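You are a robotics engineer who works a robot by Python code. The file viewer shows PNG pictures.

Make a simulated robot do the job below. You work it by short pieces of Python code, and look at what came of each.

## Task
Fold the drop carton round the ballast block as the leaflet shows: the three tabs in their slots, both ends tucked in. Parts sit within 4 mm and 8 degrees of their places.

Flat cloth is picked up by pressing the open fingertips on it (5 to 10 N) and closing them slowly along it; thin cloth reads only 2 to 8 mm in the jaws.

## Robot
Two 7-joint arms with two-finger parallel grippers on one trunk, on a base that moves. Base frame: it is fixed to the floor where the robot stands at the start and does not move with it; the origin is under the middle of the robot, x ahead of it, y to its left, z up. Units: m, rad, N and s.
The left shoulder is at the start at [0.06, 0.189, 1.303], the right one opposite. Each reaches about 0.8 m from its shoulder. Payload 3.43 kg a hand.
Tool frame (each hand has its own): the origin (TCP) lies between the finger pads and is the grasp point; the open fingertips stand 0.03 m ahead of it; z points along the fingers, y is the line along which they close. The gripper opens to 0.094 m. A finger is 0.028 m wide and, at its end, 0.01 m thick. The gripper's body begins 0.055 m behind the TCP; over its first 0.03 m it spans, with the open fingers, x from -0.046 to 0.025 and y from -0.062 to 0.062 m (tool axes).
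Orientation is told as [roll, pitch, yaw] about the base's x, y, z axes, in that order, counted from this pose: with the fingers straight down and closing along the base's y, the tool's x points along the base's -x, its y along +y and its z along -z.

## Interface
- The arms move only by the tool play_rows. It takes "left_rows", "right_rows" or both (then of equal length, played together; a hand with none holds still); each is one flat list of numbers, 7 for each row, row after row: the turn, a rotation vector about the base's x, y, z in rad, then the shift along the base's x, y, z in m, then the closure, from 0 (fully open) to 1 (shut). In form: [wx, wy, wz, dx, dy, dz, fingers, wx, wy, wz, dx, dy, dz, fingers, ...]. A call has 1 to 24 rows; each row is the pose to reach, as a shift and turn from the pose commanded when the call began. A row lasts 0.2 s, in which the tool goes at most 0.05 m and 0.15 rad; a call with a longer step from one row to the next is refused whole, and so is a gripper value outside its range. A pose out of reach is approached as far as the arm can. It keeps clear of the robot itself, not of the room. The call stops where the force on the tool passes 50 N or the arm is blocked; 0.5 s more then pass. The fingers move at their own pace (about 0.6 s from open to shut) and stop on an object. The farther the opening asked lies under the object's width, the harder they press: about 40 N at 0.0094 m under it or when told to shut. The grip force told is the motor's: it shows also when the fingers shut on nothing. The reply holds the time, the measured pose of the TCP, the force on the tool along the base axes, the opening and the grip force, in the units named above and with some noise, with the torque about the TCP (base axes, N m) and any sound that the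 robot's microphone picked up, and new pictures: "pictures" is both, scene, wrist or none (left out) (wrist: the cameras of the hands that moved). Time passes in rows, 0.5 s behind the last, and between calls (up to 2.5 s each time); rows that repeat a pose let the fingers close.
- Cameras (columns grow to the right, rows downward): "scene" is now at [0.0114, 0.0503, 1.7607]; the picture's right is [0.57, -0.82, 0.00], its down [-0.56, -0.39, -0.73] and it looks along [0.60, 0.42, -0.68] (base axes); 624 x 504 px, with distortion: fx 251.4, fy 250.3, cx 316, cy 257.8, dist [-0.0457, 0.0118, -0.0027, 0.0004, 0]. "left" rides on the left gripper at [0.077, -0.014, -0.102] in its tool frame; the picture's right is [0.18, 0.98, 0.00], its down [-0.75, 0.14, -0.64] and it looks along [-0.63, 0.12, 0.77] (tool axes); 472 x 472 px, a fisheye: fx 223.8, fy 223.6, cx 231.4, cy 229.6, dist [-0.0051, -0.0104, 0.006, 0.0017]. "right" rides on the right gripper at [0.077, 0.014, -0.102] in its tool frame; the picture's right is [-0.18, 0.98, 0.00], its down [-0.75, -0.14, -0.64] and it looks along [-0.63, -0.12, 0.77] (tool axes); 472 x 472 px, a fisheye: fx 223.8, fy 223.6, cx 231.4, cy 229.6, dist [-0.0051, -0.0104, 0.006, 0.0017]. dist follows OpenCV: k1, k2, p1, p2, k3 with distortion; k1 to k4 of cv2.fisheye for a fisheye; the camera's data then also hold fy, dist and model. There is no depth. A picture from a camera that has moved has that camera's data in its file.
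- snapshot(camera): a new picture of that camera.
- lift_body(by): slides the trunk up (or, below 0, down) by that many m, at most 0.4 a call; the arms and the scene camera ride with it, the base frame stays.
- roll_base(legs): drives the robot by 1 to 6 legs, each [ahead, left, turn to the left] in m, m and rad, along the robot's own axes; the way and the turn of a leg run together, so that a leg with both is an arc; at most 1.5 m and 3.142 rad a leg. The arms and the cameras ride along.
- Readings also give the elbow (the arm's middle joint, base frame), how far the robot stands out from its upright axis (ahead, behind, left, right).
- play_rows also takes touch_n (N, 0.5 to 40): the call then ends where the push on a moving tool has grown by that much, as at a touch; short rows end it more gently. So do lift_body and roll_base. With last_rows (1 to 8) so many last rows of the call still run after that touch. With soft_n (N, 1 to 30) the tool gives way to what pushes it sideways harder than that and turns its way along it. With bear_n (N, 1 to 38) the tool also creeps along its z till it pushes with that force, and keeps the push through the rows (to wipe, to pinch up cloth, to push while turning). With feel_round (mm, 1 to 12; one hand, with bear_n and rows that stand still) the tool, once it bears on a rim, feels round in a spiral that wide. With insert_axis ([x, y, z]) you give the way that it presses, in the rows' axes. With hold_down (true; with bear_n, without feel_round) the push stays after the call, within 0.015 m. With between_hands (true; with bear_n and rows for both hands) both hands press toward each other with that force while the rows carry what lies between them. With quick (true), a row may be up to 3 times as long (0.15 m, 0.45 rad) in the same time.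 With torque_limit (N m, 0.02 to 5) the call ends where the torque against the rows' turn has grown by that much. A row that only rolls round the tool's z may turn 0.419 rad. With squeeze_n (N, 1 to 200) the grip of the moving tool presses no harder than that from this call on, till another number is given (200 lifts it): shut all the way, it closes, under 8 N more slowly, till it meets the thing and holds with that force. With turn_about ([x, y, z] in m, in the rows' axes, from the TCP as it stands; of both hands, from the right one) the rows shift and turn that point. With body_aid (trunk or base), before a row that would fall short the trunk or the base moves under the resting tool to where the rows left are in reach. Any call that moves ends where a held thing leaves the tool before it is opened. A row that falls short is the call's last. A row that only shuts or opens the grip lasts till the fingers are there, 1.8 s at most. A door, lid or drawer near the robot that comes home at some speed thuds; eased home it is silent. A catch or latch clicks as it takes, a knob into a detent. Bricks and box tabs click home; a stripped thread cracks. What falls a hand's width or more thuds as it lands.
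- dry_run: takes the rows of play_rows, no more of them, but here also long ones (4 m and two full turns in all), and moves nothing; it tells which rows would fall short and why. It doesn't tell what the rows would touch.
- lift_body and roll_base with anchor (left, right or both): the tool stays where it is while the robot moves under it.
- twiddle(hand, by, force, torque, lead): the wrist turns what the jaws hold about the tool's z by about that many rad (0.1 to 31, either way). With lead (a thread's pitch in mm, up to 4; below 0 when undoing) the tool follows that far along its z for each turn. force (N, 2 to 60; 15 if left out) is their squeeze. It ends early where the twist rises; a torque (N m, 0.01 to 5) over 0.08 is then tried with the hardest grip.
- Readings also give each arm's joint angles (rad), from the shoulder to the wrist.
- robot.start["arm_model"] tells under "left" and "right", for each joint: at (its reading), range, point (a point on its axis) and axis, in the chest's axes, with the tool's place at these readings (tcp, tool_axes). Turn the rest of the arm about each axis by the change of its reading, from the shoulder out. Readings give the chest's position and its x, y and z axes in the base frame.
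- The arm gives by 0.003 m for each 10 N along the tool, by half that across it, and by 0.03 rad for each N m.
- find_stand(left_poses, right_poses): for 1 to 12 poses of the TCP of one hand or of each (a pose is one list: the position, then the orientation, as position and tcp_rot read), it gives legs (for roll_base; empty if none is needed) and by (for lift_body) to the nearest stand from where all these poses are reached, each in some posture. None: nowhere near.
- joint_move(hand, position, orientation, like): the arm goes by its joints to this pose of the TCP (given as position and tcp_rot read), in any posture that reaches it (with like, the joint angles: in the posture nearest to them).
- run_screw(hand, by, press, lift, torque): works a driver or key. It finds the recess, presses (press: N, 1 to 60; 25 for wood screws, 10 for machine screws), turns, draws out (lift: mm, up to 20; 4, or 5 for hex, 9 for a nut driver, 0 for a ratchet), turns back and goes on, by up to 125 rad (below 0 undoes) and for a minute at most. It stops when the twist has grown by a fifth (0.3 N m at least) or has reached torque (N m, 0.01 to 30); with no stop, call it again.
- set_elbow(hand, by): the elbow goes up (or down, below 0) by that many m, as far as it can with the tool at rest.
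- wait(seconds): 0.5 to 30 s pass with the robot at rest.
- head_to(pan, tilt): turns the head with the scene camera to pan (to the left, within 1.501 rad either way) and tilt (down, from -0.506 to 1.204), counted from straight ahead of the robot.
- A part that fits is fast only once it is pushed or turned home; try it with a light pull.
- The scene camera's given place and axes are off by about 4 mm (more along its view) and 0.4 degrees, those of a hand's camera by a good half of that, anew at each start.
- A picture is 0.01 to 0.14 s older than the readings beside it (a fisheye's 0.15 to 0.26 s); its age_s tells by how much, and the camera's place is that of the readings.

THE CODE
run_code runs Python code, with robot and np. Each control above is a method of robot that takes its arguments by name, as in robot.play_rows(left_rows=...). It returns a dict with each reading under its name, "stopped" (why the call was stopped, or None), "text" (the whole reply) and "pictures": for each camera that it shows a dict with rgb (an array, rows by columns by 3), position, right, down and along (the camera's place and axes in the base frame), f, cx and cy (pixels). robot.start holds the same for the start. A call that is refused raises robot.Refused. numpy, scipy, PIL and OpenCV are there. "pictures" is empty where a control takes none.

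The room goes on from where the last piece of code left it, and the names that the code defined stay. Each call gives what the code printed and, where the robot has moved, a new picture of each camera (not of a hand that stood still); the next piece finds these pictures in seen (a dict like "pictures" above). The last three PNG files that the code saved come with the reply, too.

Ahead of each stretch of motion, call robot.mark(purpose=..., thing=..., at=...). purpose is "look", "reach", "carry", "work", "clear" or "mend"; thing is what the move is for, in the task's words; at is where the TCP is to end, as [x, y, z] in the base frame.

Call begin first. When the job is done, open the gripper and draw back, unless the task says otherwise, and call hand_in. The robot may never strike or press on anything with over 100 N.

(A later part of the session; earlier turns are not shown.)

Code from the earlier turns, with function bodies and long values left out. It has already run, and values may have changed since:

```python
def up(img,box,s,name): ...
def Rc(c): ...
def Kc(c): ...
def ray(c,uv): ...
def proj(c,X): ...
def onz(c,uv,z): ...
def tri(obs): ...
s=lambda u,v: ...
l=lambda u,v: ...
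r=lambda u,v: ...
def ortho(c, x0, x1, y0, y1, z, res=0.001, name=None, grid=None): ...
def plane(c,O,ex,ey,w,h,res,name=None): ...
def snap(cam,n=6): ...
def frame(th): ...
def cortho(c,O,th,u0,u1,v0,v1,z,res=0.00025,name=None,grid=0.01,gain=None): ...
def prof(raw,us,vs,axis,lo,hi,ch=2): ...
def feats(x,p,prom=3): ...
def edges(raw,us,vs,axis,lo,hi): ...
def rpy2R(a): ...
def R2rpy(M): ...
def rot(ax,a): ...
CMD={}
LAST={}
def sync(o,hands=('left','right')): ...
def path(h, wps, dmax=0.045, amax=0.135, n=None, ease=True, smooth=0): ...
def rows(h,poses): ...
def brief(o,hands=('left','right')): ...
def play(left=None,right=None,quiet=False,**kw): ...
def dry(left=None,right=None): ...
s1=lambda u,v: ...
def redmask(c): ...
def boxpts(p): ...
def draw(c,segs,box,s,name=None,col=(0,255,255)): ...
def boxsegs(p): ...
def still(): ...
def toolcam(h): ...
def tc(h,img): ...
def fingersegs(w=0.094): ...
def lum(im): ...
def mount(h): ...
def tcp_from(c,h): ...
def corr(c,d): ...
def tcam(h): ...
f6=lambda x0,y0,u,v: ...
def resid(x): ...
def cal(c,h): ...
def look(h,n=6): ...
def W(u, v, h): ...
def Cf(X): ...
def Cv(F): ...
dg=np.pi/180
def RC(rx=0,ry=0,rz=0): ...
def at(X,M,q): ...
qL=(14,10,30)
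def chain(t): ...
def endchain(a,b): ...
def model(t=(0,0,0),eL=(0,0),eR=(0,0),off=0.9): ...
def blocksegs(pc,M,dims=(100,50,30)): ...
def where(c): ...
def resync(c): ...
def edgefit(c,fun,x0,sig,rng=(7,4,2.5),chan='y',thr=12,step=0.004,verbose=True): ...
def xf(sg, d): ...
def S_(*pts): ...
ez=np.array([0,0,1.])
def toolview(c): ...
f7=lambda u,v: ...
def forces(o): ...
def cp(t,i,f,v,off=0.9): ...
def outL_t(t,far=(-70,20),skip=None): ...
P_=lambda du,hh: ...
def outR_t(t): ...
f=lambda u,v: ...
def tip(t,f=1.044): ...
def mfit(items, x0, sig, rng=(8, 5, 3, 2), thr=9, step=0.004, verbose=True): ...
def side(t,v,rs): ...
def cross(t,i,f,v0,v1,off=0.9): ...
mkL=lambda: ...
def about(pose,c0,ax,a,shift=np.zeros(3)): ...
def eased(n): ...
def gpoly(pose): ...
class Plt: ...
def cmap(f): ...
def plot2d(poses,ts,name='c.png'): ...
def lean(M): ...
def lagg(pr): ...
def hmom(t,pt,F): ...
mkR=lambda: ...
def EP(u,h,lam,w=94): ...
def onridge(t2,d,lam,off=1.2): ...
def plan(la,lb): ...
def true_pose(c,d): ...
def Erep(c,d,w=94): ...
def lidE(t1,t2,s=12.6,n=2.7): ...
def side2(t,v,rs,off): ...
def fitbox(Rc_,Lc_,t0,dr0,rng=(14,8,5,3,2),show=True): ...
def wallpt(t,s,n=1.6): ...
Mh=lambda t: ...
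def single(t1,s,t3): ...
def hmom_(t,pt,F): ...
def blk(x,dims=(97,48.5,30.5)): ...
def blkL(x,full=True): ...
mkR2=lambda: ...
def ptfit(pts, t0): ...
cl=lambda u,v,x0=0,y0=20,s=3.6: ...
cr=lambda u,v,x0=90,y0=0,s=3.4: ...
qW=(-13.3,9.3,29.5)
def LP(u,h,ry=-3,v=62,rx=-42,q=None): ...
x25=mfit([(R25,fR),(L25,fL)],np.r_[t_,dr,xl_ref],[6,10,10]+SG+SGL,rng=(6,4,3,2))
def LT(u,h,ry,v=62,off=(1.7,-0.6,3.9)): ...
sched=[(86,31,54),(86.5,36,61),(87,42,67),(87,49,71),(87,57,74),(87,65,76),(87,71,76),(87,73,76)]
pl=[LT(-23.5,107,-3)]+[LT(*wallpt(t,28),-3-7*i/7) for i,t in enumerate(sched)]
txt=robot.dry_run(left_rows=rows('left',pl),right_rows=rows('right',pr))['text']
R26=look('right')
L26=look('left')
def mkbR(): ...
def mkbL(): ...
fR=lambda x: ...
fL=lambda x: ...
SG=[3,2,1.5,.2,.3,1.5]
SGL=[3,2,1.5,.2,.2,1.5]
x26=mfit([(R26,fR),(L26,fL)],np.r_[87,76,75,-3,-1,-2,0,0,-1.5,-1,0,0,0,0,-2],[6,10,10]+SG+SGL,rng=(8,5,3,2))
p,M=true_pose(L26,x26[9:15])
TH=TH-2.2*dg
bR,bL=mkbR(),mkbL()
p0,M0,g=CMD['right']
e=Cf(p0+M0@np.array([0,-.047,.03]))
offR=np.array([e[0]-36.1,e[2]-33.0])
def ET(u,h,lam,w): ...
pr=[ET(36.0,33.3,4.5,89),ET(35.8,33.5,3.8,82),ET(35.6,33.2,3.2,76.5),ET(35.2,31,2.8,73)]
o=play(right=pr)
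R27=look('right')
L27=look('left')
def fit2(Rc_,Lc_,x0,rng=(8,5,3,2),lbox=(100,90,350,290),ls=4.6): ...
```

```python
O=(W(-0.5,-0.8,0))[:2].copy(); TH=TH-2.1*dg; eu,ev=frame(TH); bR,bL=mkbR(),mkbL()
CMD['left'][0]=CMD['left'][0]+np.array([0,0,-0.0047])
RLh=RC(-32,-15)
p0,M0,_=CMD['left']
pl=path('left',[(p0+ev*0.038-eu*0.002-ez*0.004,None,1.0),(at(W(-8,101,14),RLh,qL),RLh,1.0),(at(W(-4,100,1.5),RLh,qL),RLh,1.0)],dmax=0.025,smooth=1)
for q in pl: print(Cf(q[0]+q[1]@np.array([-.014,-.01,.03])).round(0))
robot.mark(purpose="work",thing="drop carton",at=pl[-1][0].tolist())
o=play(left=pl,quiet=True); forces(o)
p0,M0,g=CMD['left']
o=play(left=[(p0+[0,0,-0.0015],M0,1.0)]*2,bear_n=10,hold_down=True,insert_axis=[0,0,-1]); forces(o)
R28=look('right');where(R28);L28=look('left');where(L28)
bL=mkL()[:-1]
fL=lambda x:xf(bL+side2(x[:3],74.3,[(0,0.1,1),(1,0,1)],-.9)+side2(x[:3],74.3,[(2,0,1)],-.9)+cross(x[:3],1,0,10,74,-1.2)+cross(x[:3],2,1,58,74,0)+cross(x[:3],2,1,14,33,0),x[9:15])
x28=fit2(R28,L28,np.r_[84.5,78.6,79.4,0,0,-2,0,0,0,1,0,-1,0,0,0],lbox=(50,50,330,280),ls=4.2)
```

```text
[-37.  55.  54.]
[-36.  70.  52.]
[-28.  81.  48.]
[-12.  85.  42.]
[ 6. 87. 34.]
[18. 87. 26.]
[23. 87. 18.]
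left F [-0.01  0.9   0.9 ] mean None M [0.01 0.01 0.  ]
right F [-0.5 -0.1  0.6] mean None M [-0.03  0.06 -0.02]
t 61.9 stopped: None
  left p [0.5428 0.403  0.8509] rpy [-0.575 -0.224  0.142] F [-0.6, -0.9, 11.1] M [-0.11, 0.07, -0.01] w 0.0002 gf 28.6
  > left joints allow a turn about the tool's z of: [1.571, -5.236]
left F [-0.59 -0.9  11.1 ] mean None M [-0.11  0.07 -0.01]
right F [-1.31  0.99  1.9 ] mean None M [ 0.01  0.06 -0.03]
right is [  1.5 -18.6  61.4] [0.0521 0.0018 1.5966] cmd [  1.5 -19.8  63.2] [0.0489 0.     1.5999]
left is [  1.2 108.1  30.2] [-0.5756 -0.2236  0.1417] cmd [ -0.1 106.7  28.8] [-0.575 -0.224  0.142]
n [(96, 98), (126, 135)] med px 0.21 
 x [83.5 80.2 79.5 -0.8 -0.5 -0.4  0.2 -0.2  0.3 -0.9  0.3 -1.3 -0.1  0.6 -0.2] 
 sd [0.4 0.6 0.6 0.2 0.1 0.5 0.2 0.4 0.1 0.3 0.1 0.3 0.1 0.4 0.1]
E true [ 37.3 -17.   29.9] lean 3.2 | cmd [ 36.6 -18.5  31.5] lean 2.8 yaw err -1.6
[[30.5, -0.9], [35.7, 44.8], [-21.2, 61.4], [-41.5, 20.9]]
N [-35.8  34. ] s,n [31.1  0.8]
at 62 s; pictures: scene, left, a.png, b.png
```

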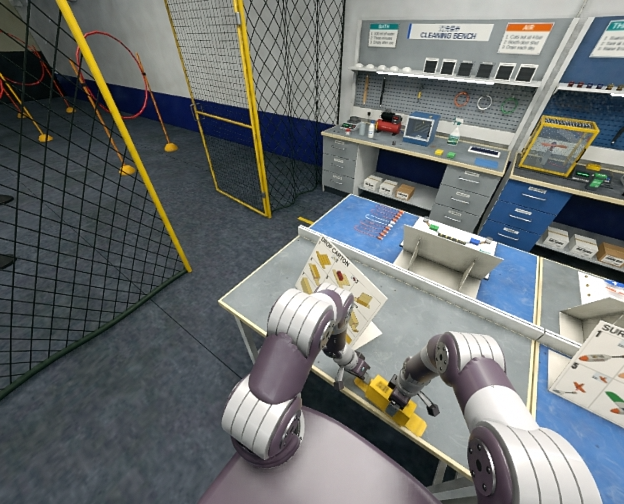

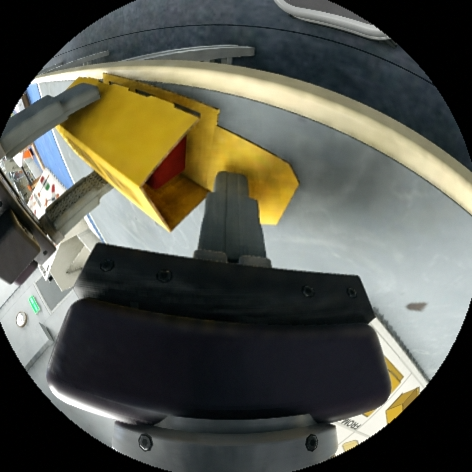

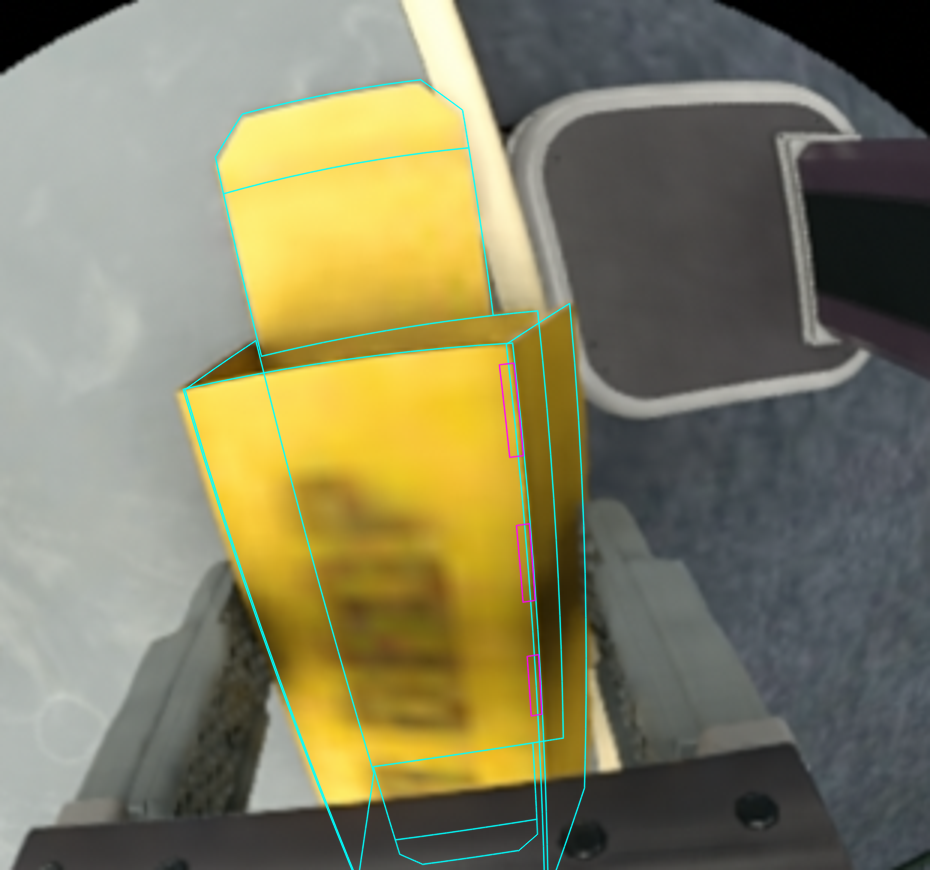

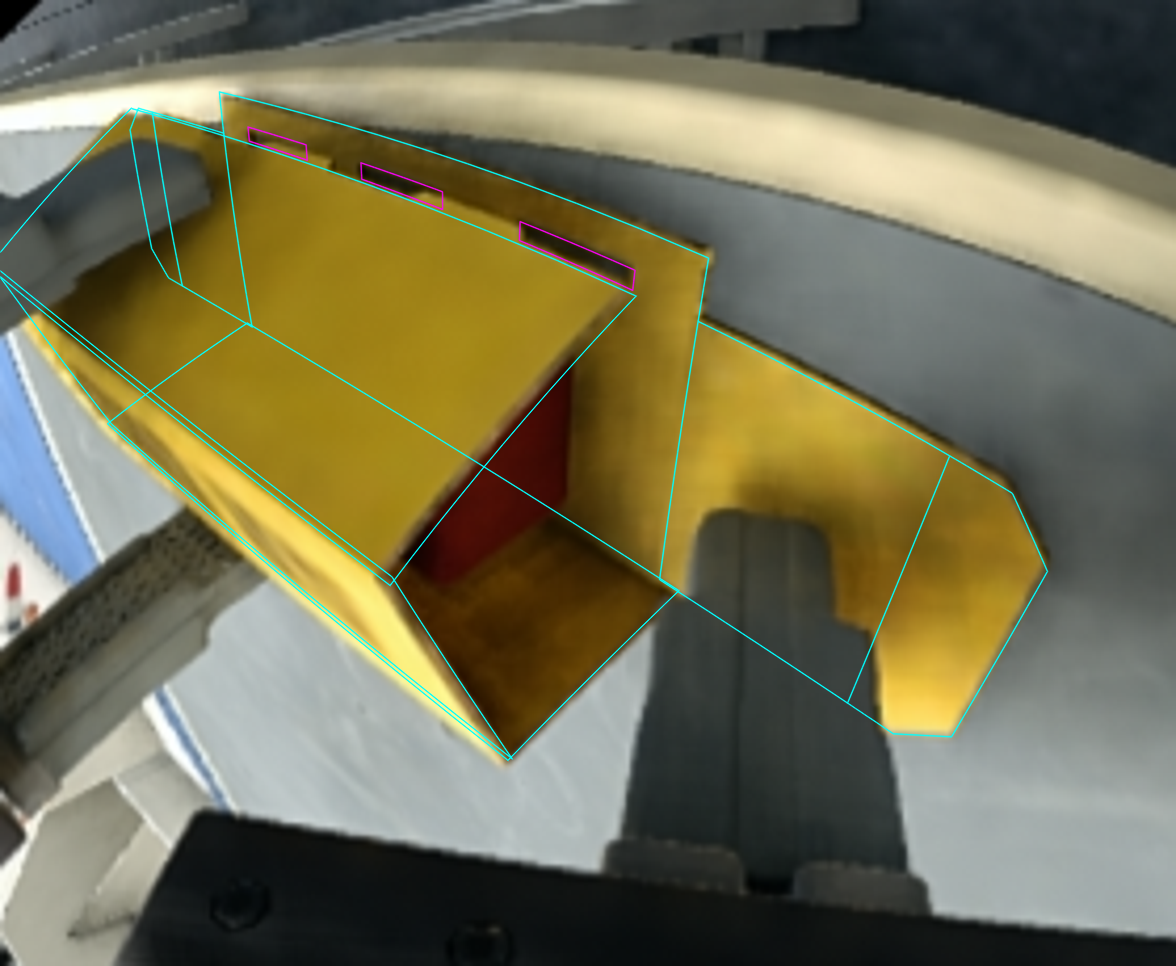

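```python
offR=np.array([-0.7,0.8]); VR=Cf(CMD['right'][0])[1]
def NT(u,h,lam,w):
    l=lam*dg; return ET(u+w*np.cos(l),h-w*np.sin(l),lam,w)
ta=x28[:3]; tb=np.array([86.2,85.3,98.5]); pr=[]
for x_,w in((0.15,73),(0.35,69.5),(0.6,66),(0.8,66),(0.95,61.5),(1,61.5)):
    t=ta+(tb-ta)*x_; n_=wallpt(t,31,1.0); pr.append(NT(n_[0],n_[1],3*(1-x_),w)); print(n_.round(1),(chain(t)[1][0]+1.3-n_[0]).round(1),w)
robot.mark(purpose="work",thing="drop carton",at=pr[-1][0].tolist())
o=play(right=pr); forces(o)
R29=look('right');where(R29);L29=look('left')
fR=lambda x:xf(bR+side2(x[:3],-74.3,[(0,0,1),(1,0,1)],0)+cross(x[:3],1,0,-74,-40,-.9)+cross(x[:3],1,1,-74,-40,-1.2),x[3:9])
x29=fit2(R29,L29,np.r_[tb,x28[3:]],lbox=(50,50,290,260),ls=4.8)
```

```text
[-34.7  32.1] 71.4 73
[-32.8  29.5] 69.1 69.5
[-30.3  26.6] 66.0 66
[-28.2  24.5] 63.5 66
[-26.6  23.2] 61.5 61.5
[-26.   22.7] 60.8 61.5
t 63.5 stopped: None
  right p [0.5448 0.2775 0.8756] rpy [-0.002 -0.003  1.566] F [-1.0, -0.5, 3.9] M [-0.07, 0.01, 0.03] w 0.0625 gf 7.0
  > right joints allow a turn about the tool's z of: [3.84, -2.094]
left F [-1.8  -0.21 11.1 ] mean None M [-0.14  0.09  0.  ]
right F [-1.   -0.51  3.9 ] mean None M [-0.07  0.01  0.03]
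right is [  3.6 -18.   52.8] [-0.0012 -0.0032  1.5655] cmd [  4.  -19.8  53.5] [0.     0.     1.5633]
n [(70, 71), (129, 135)] med px 0.22 
 x [84.7 83.8 96.7 -0.9  0.4 -0.8  0.6 -0.5  0.3 -0.8  0.3 -1.2 -0.2  0.7 -0.2] 
 sd [0.4 0.6 0.5 0.4 0.1 0.6 0.2 0.4 0.2 0.2 0.1 0.3 0.2 0.2 0.1]
E true [ 35.9 -18.2  23.6] lean 0.4 | cmd [ 35.3 -19.8  23.5] lean -0.0 yaw err 0.2
[[30.5, -0.9], [34.8, 44.9], [-23.2, 56.8], [-27.1, 11.6]]
N [-26.6  24. ] s,n [32.9  0.6]
at 63 s; pictures: scene, right, a.png, b.png
```

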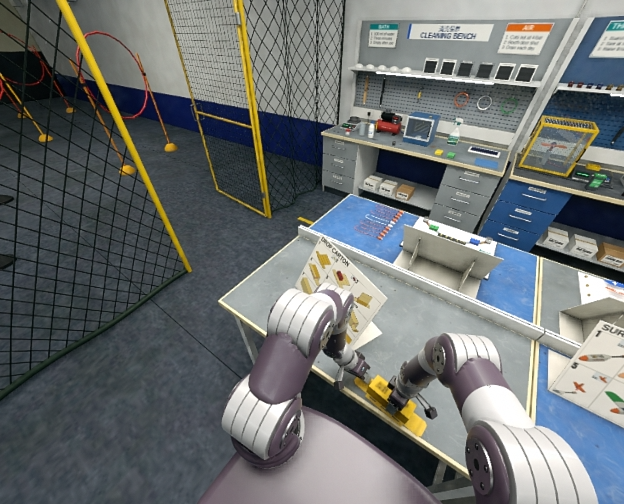

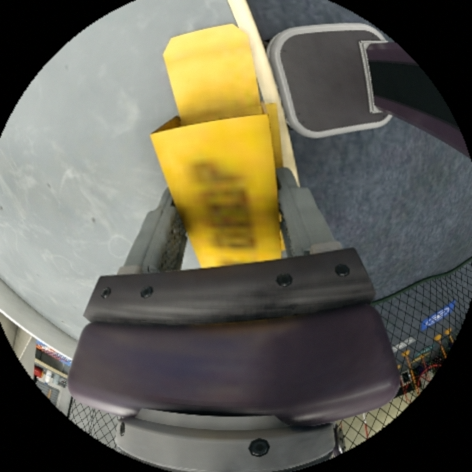

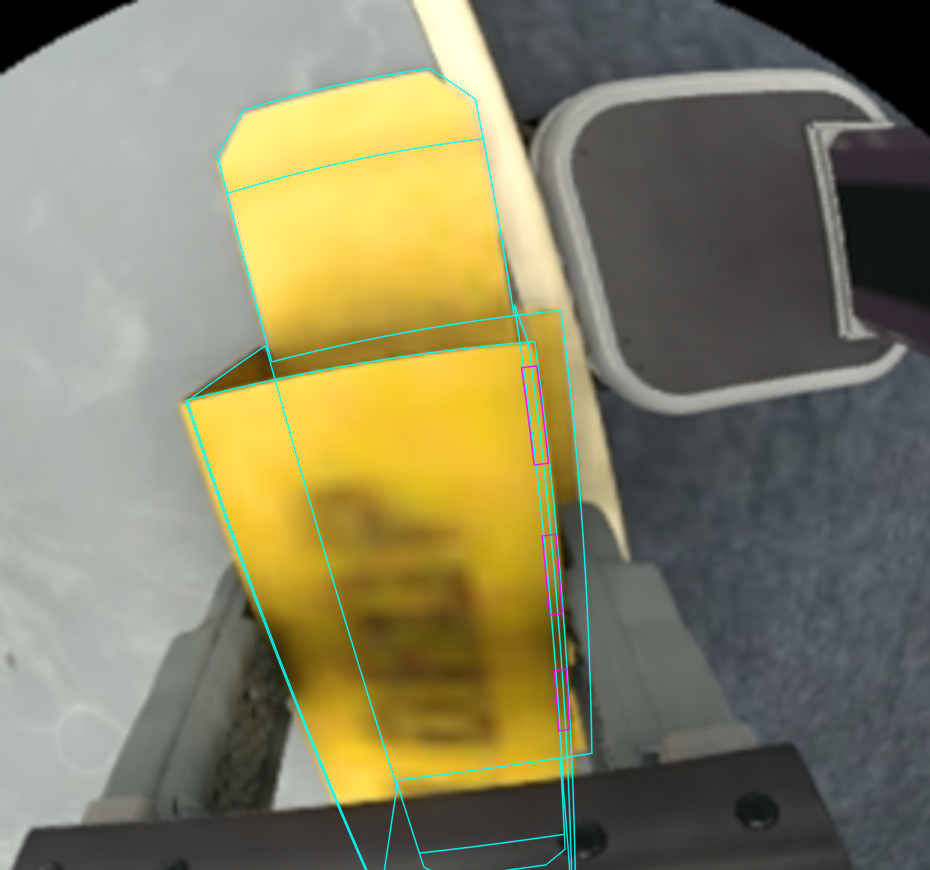

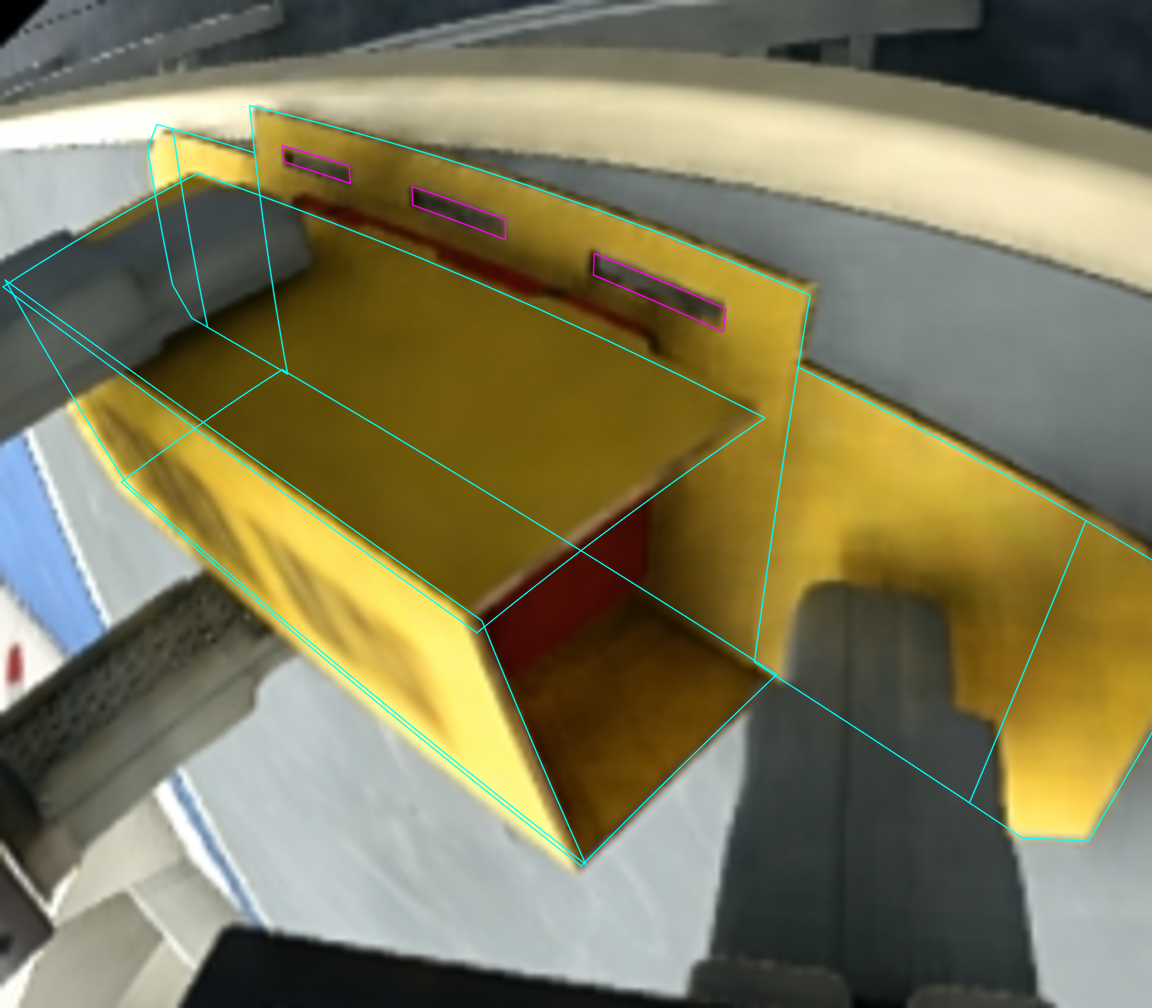

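```python
def onb(c,d,px,h=0):
    X=onz(c,px,W(0,0,h)[2]+d[2]*1e-3); Q=Cf(X); a=-d[5]*dg; Q=Q-[d[0],d[1],d[2]]
    return np.c_[Q[:,0]*np.cos(a)-Q[:,1]*np.sin(a),Q[:,0]*np.sin(a)+Q[:,1]*np.cos(a)].round(1)
k=lambda u,v:cl(u,v,50,50,4.8)
print('block front edge',onb(L29,x29[9:15],[k(305,196),k(450,243),k(560,283),k(648,328)],0.5))
print('block end edge',onb(L29,x29[9:15],[k(650,510),k(648,575)],0.5))
print('slot corners',onb(L29,x29[9:15],[k(595,253),k(594,276),k(724,308),k(724,331)],0))
im=np.clip(L29['rgb'].astype(float)*1.7,0,255).astype(np.uint8); up(im,(100,65,230,155),9,'a.png')
x_=mfit([(L29,lambda x:xf(bL+blkL(x[6:9],True)[:1],x[:6]))],np.r_[x29[9:15],1.5,0,0],SGL+[3,.1,.8],rng=(2.5,2),thr=5)
```

```text
block front edge [[-20.7 -49.9]
 [-22.4  -1.7]
 [-23.4  25.7]
 [-22.4  44.3]]
block end edge [[ 9.7 47. ]
 [23.5 47.3]]
slot corners [[-30.5  32.5]
 [-26.7  32.5]
 [-30.4  57.1]
 [-27.   57.6]]
n [(90, 97)] med px 0.29 
 x [-0.4  0.3 -1.2 -0.1  0.7  0.2  2.4  0.   0.4] 
 sd [0.3 0.1 0.4 0.2 0.2 0.2 0.3 0.1 0.4]
at 63 s; pictures: a.png
```

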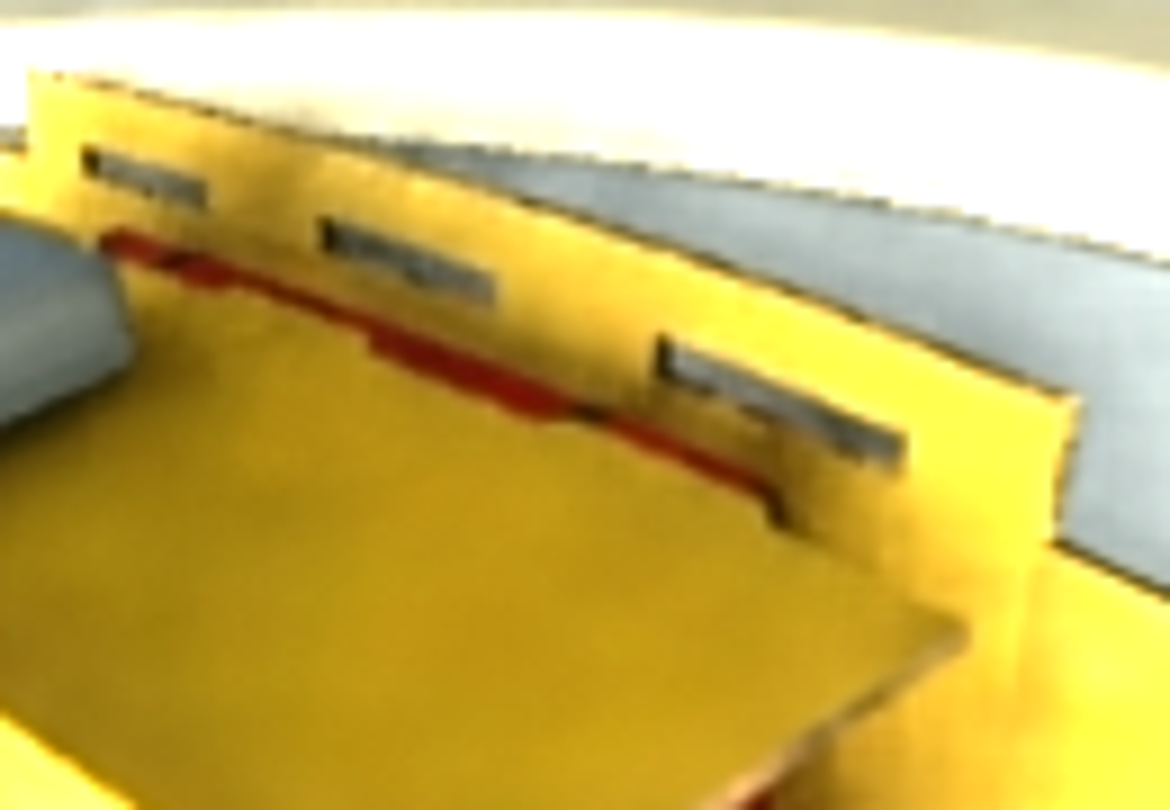

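```python
p0,M0,g=CMD['right']
pr=[(p0+(eu*a+ez*b)*1e-3,M0,g) for a,b in((-1.2,-1.5),(-2.4,-4),(-2.7,-6.5),(-2.7,-7.5))]
robot.mark(purpose="work",thing="drop carton",at=pr[-1][0].tolist())
o=play(right=pr); forces(o)
R30=look('right');where(R30);L30=look('left')
x30=fit2(R30,L30,np.r_[88,88,92,x29[3:]],lbox=(50,50,290,260),ls=4.8)
im=np.clip(L30['rgb'].astype(float)*1.7,0,255).astype(np.uint8); up(im,(100,65,230,155),9,'a.png')
```

```text
t 64.5 stopped: None
  right p [0.5434 0.2767 0.872 ] rpy [-0.008 -0.002  1.57 ] F [0.5, -0.6, 9.2] M [-0.07, -0.25, 0.14] w 0.0634 gf 9.7
  > right joints allow a turn about the tool's z of: [3.84, -2.094]
left F [-0.7   0.09 12.1 ] mean None M [-0.12  0.09 -0.04]
right F [ 0.5 -0.6  9.2] mean None M [-0.07 -0.25  0.14]
right is [  1.2 -18.2  49. ] [-0.0092 -0.0042  1.5676] cmd [  1.3 -19.8  46. ] [0.     0.     1.5633]
n [(69, 71), (128, 137)] med px 0.23 
 x [86.8 86.6 91.9 -1.2 -0.   0.   0.5 -0.5  0.1 -0.7  0.2 -1.3 -0.2  0.8 -0.2] 
 sd [0.3 0.4 0.5 0.3 0.1 0.4 0.2 0.3 0.2 0.2 0.1 0.2 0.1 0.2 0.1]
E true [ 34.5 -17.8  19.1] lean -0.1 | cmd [ 33.  -19.8  16. ] lean -0.0 yaw err -0.2
[[30.5, -0.9], [33.1, 45.0], [-25.7, 51.9], [-29.4, 6.7]]
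N [-28.9  19. ] s,n [33.   0.5]
at 65 s; pictures: scene, right, b.png, a.png
```

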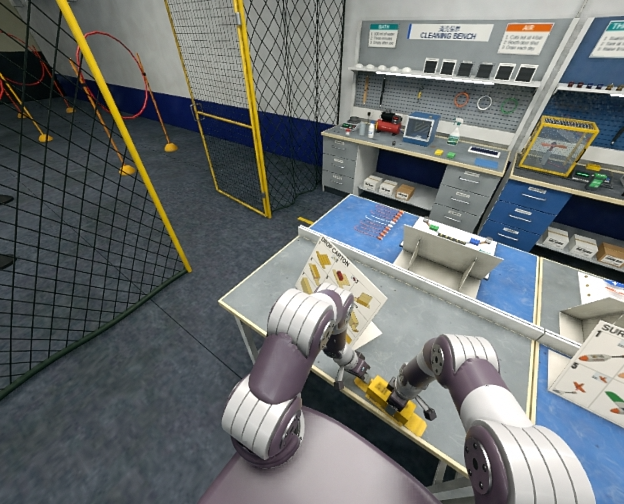

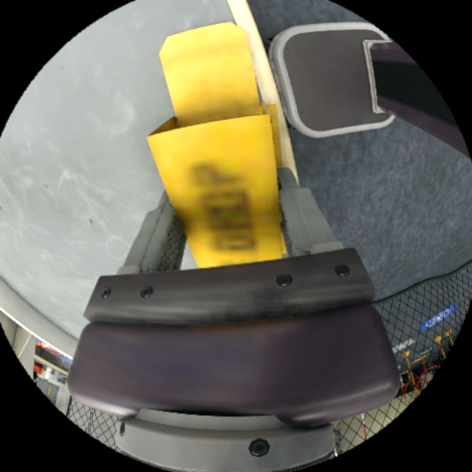

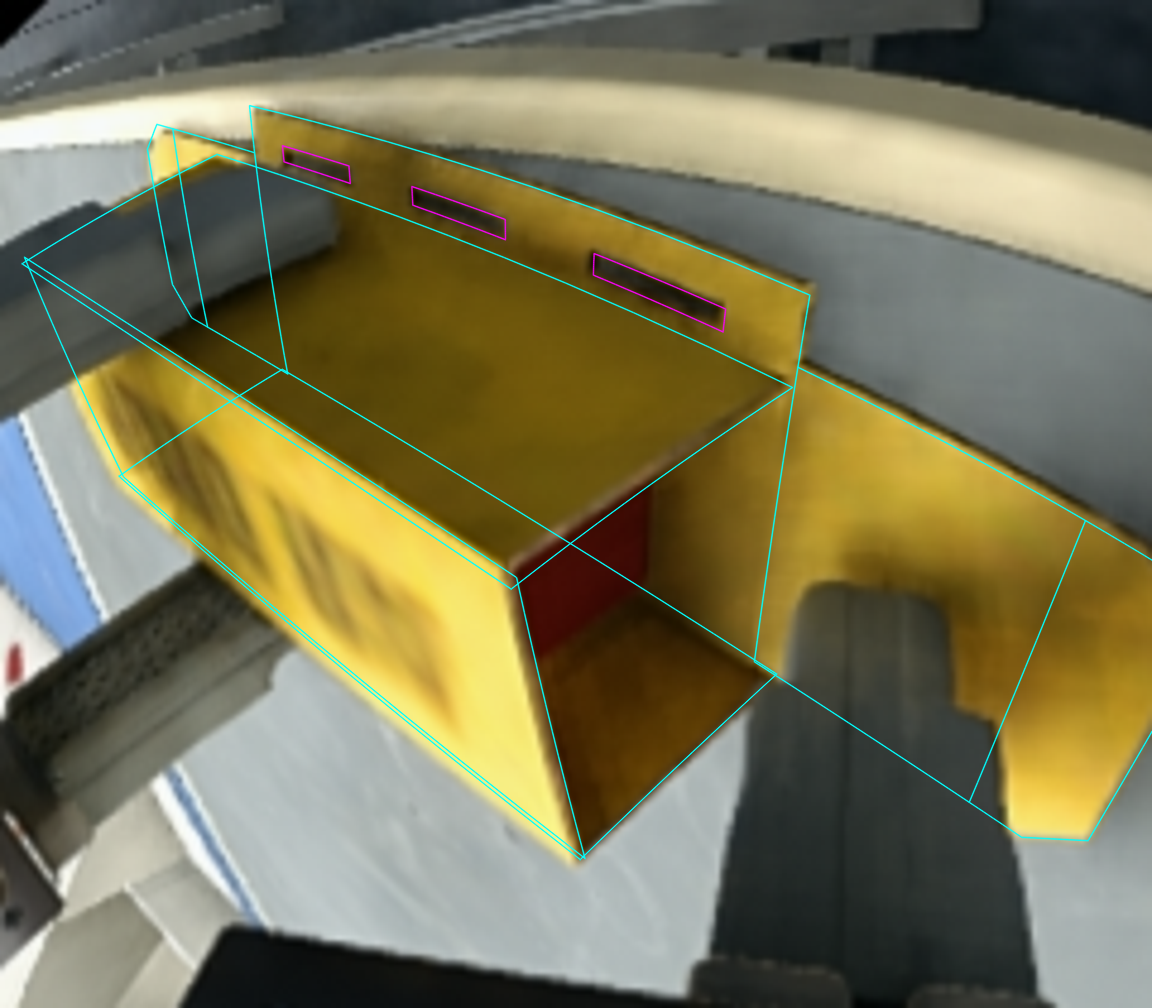

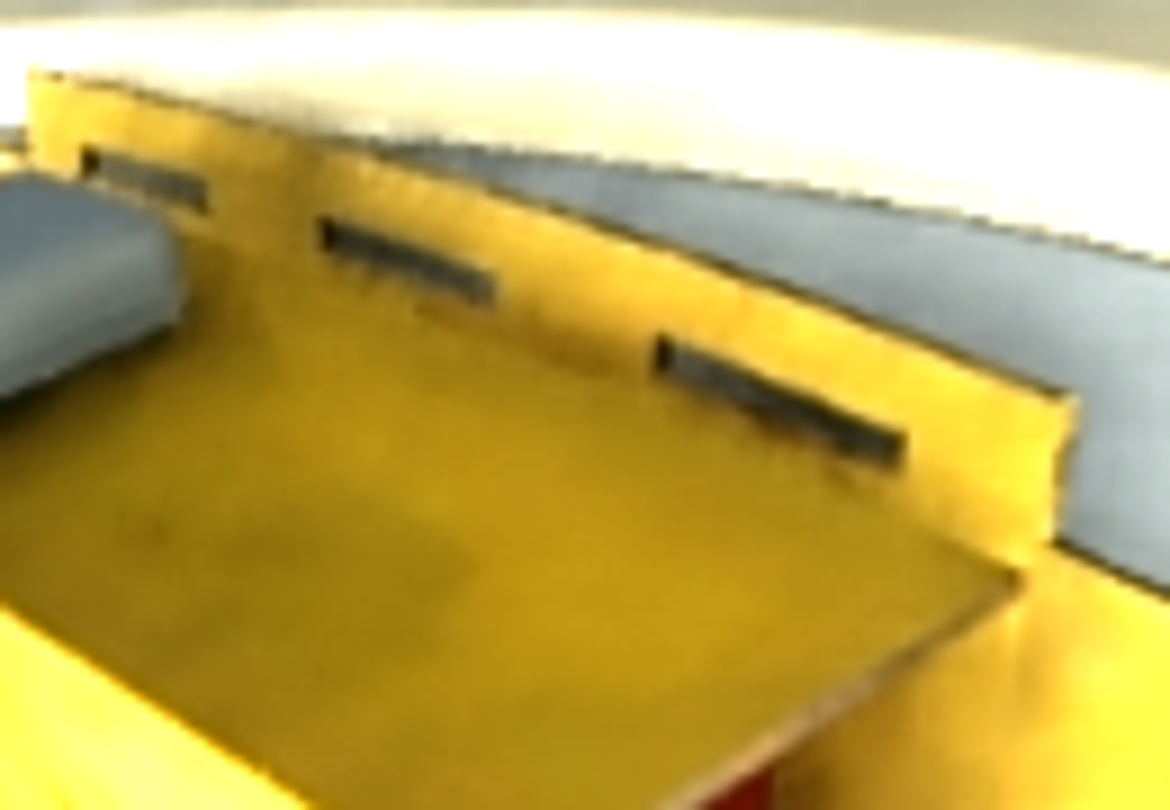

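```python
def onv(c,d,px,v=74.3):
    a=xf([(W(0,v,0),W(0,v+1,0)),(W(1,v,0),W(0,v,1))],d); P0=a[0][0]; n=(a[0][1]-P0)*1e3; e1=(a[1][0]-P0)*1e3; e2=(a[1][1]-P0)*1e3
    r=ray(c,px); t=((P0-c['position'])@n)/(r@n); X=c['position']+r*t[:,None]-P0
    return np.c_[X@e1,X@e2].round(4)*1e3
up(L30['rgb'],(140,105,240,240),8.5,'a.png')
dL30=mfit([(L30,lambda x:xf(mkL()[:-1]+sum([S_((-30.45,v-12.4,0),(-30.45,v+12.4,0)) for v in(-45,0,45)],[]),x))],x30[9:15],[2,2,1.5,.2,.2,1],rng=(3,2))
print('tip outer, ridge outer, hinge2 outer',onv(L30,dL30,[k(788,378),k(508,560),k(577,868)]))
print('hinge1 inner',onv(L30,dL30,[k(778,678)]))
```

```text
n [(92, 97)] med px 0.32 
 x [-0.7  0.3 -1.3  0.   0.8 -0. ] 
 sd [0.3 0.1 0.4 0.2 0.2 0.2]
tip outer, ridge outer, hinge2 outer [[-30.1   7.6]
 [-28.3  51.5]
 [ 33.8  45.7]]
hinge1 inner [[31.1 -1.5]]
at 65 s; pictures: a.png
```

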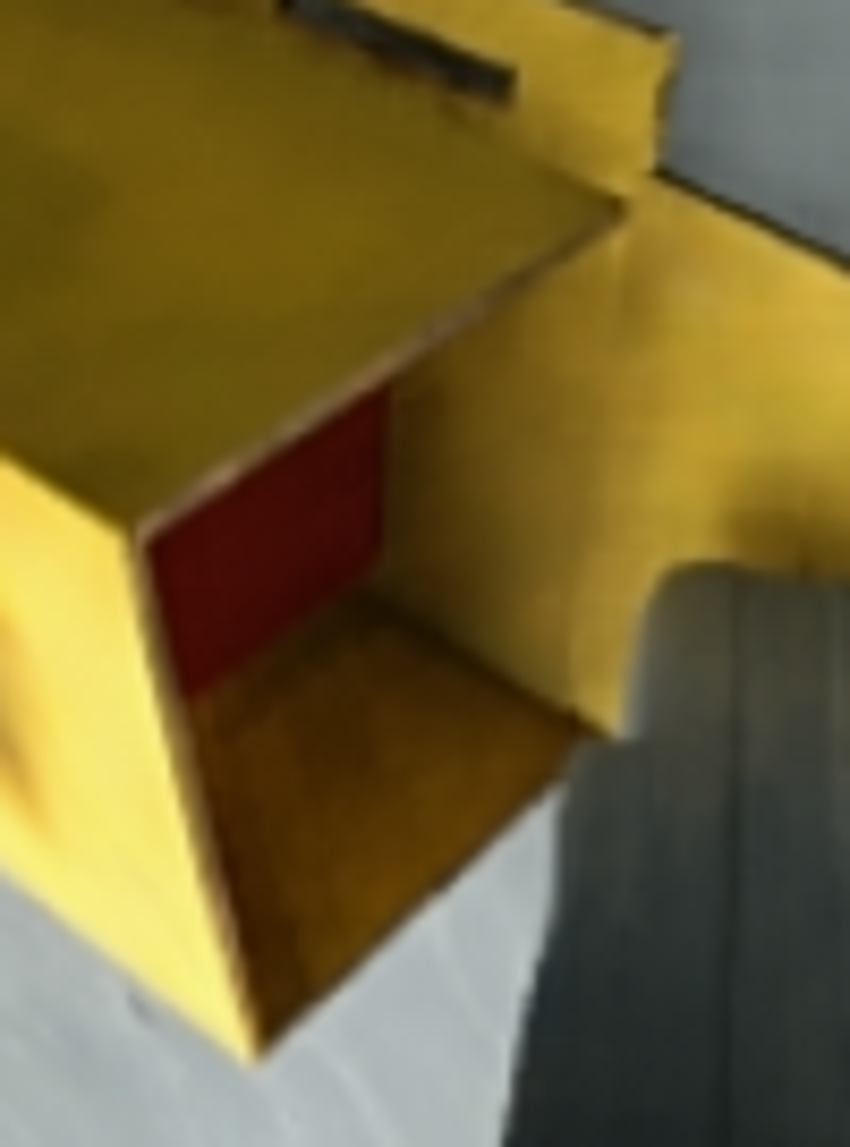

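```python
p0,M0,g=CMD['right']
pr=[(p0+(eu*0.0+ez*b)*1e-3,M0,g) for b in(-2.5,-4.5,-6,-7.5,-9,-10)]
robot.mark(purpose="work",thing="drop carton",at=pr[-1][0].tolist())
o=play(right=pr,touch_n=12); forces(o)
R31=look('right');where(R31);L31=look('left')
x31=fit2(R31,L31,np.r_[88,90,90,x30[3:]],lbox=(50,50,290,260),ls=4.8)
im=np.clip(L31['rgb'].astype(float)*1.7,0,255).astype(np.uint8); up(im,(100,65,240,155),8.5,'a.png')
```

```text
t 65.7 stopped: stopped in row 4 (right hand): the force on the tool changed by as much as was asked; the commanded pose now lies on the row's line, as far along as the tool got
  right p [0.5439 0.2768 0.8719] rpy [-0.012 -0.005  1.569] F [-0.1, 0.0, 3.6] M [-0.04, -0.05, 0.02] w 0.0634 gf 9.9
  > right joints allow a turn about the tool's z of: [3.84, -2.094]
  > stopped in row 4 (right hand): the force on the tool changed by as much as was asked; the commanded pose now lies on the row's line, as far along as the tool got
left F [-1.19 -1.71 10.6 ] mean None M [-0.12  0.08  0.  ]
right F [-0.1 -0.   3.6] mean None M [-0.04 -0.05  0.02]
right is [  1.7 -18.2  48.2] [-0.0125 -0.0053  1.5669] cmd [  1.9 -19.5  49.8] [-0.012 -0.005  1.569]
n [(68, 70), (124, 138)] med px 0.28 
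 x [85.6 88.1 85.2 -1.7 -0.1 -0.4  0.4 -0.4  0.1 -0.6  0.3 -1.2 -0.1  0.8 -0.1] 
 sd [0.4 0.5 0.6 0.4 0.1 0.4 0.1 0.3 0.2 0.2 0.1 0.3 0.2 0.2 0.1]
E true [ 35.6 -17.7  18.9] lean -0.4 | cmd [ 34.  -19.2  20.2] lean -0.7 yaw err -0.1
[[30.5, -0.9], [34.1, 45.0], [-24.8, 51.5], [-33.5, 7.1]]
N [-27.8  18.5] s,n [32.9 -3.4]
at 66 s; pictures: scene, b.png, a.png
```

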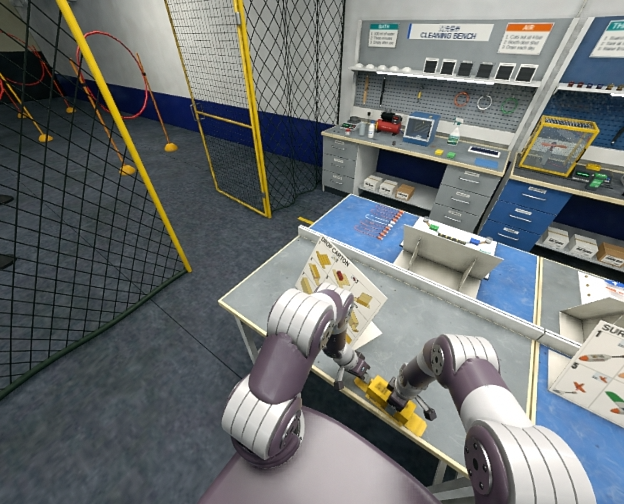

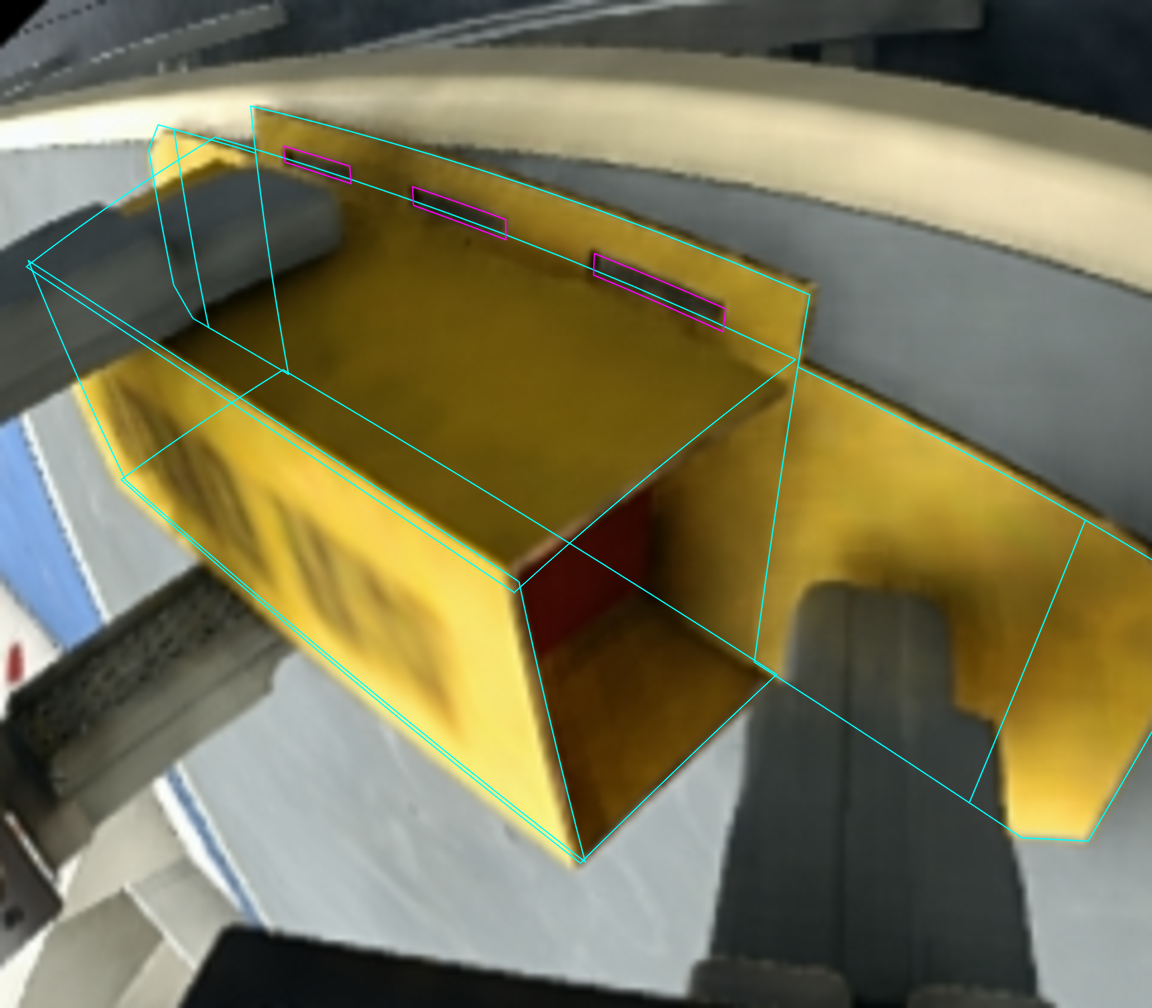

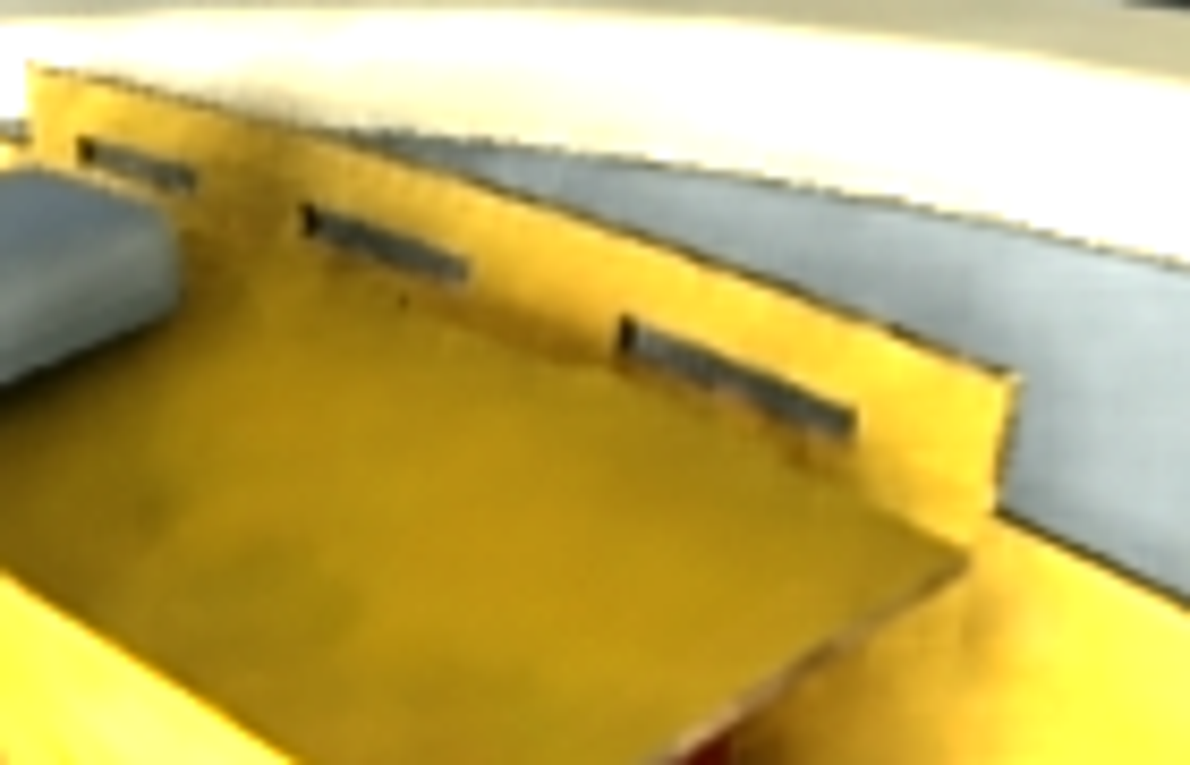

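```python
p0,M0,g=CMD['right']; g2=1-64.7/94
pr=[(p0+(eu*a+ez*b)*1e-3,M0,g2) for a,b in((0.4,0.5),(0.6,0.0),(0.6,-2),(0.6,-4))]
robot.mark(purpose="work",thing="drop carton",at=pr[-1][0].tolist())
o=play(right=pr); forces(o)
R32=look('right');where(R32);L32=look('left')
up(L32['rgb'],(50,50,290,260),4.8,'b.png')
im=np.clip(L32['rgb'].astype(float)*1.7,0,255).astype(np.uint8); up(im,(100,65,240,155),8.5,'a.png')
```

```text
t 67.3 stopped: None
  right p [0.5459 0.2775 0.8713] rpy [-0.012  0.003  1.562] F [1.1, -1.2, 12.6] M [-0.05, -0.34, 0.05] w 0.0638 gf 5.4
  > right joints allow a turn about the tool's z of: [3.84, -2.094]
left F [-0.9  -0.11 11.1 ] mean None M [-0.12  0.07 -0.01]
right F [ 1.11 -1.19 12.6 ] mean None M [-0.05 -0.34  0.05]
right is [  3.  -17.3  49.4] [-0.0098  0.001   1.5601] cmd [  2.5 -19.5  45.8] [-0.012 -0.005  1.569]
at 67 s; pictures: scene, b.png, a.png
```

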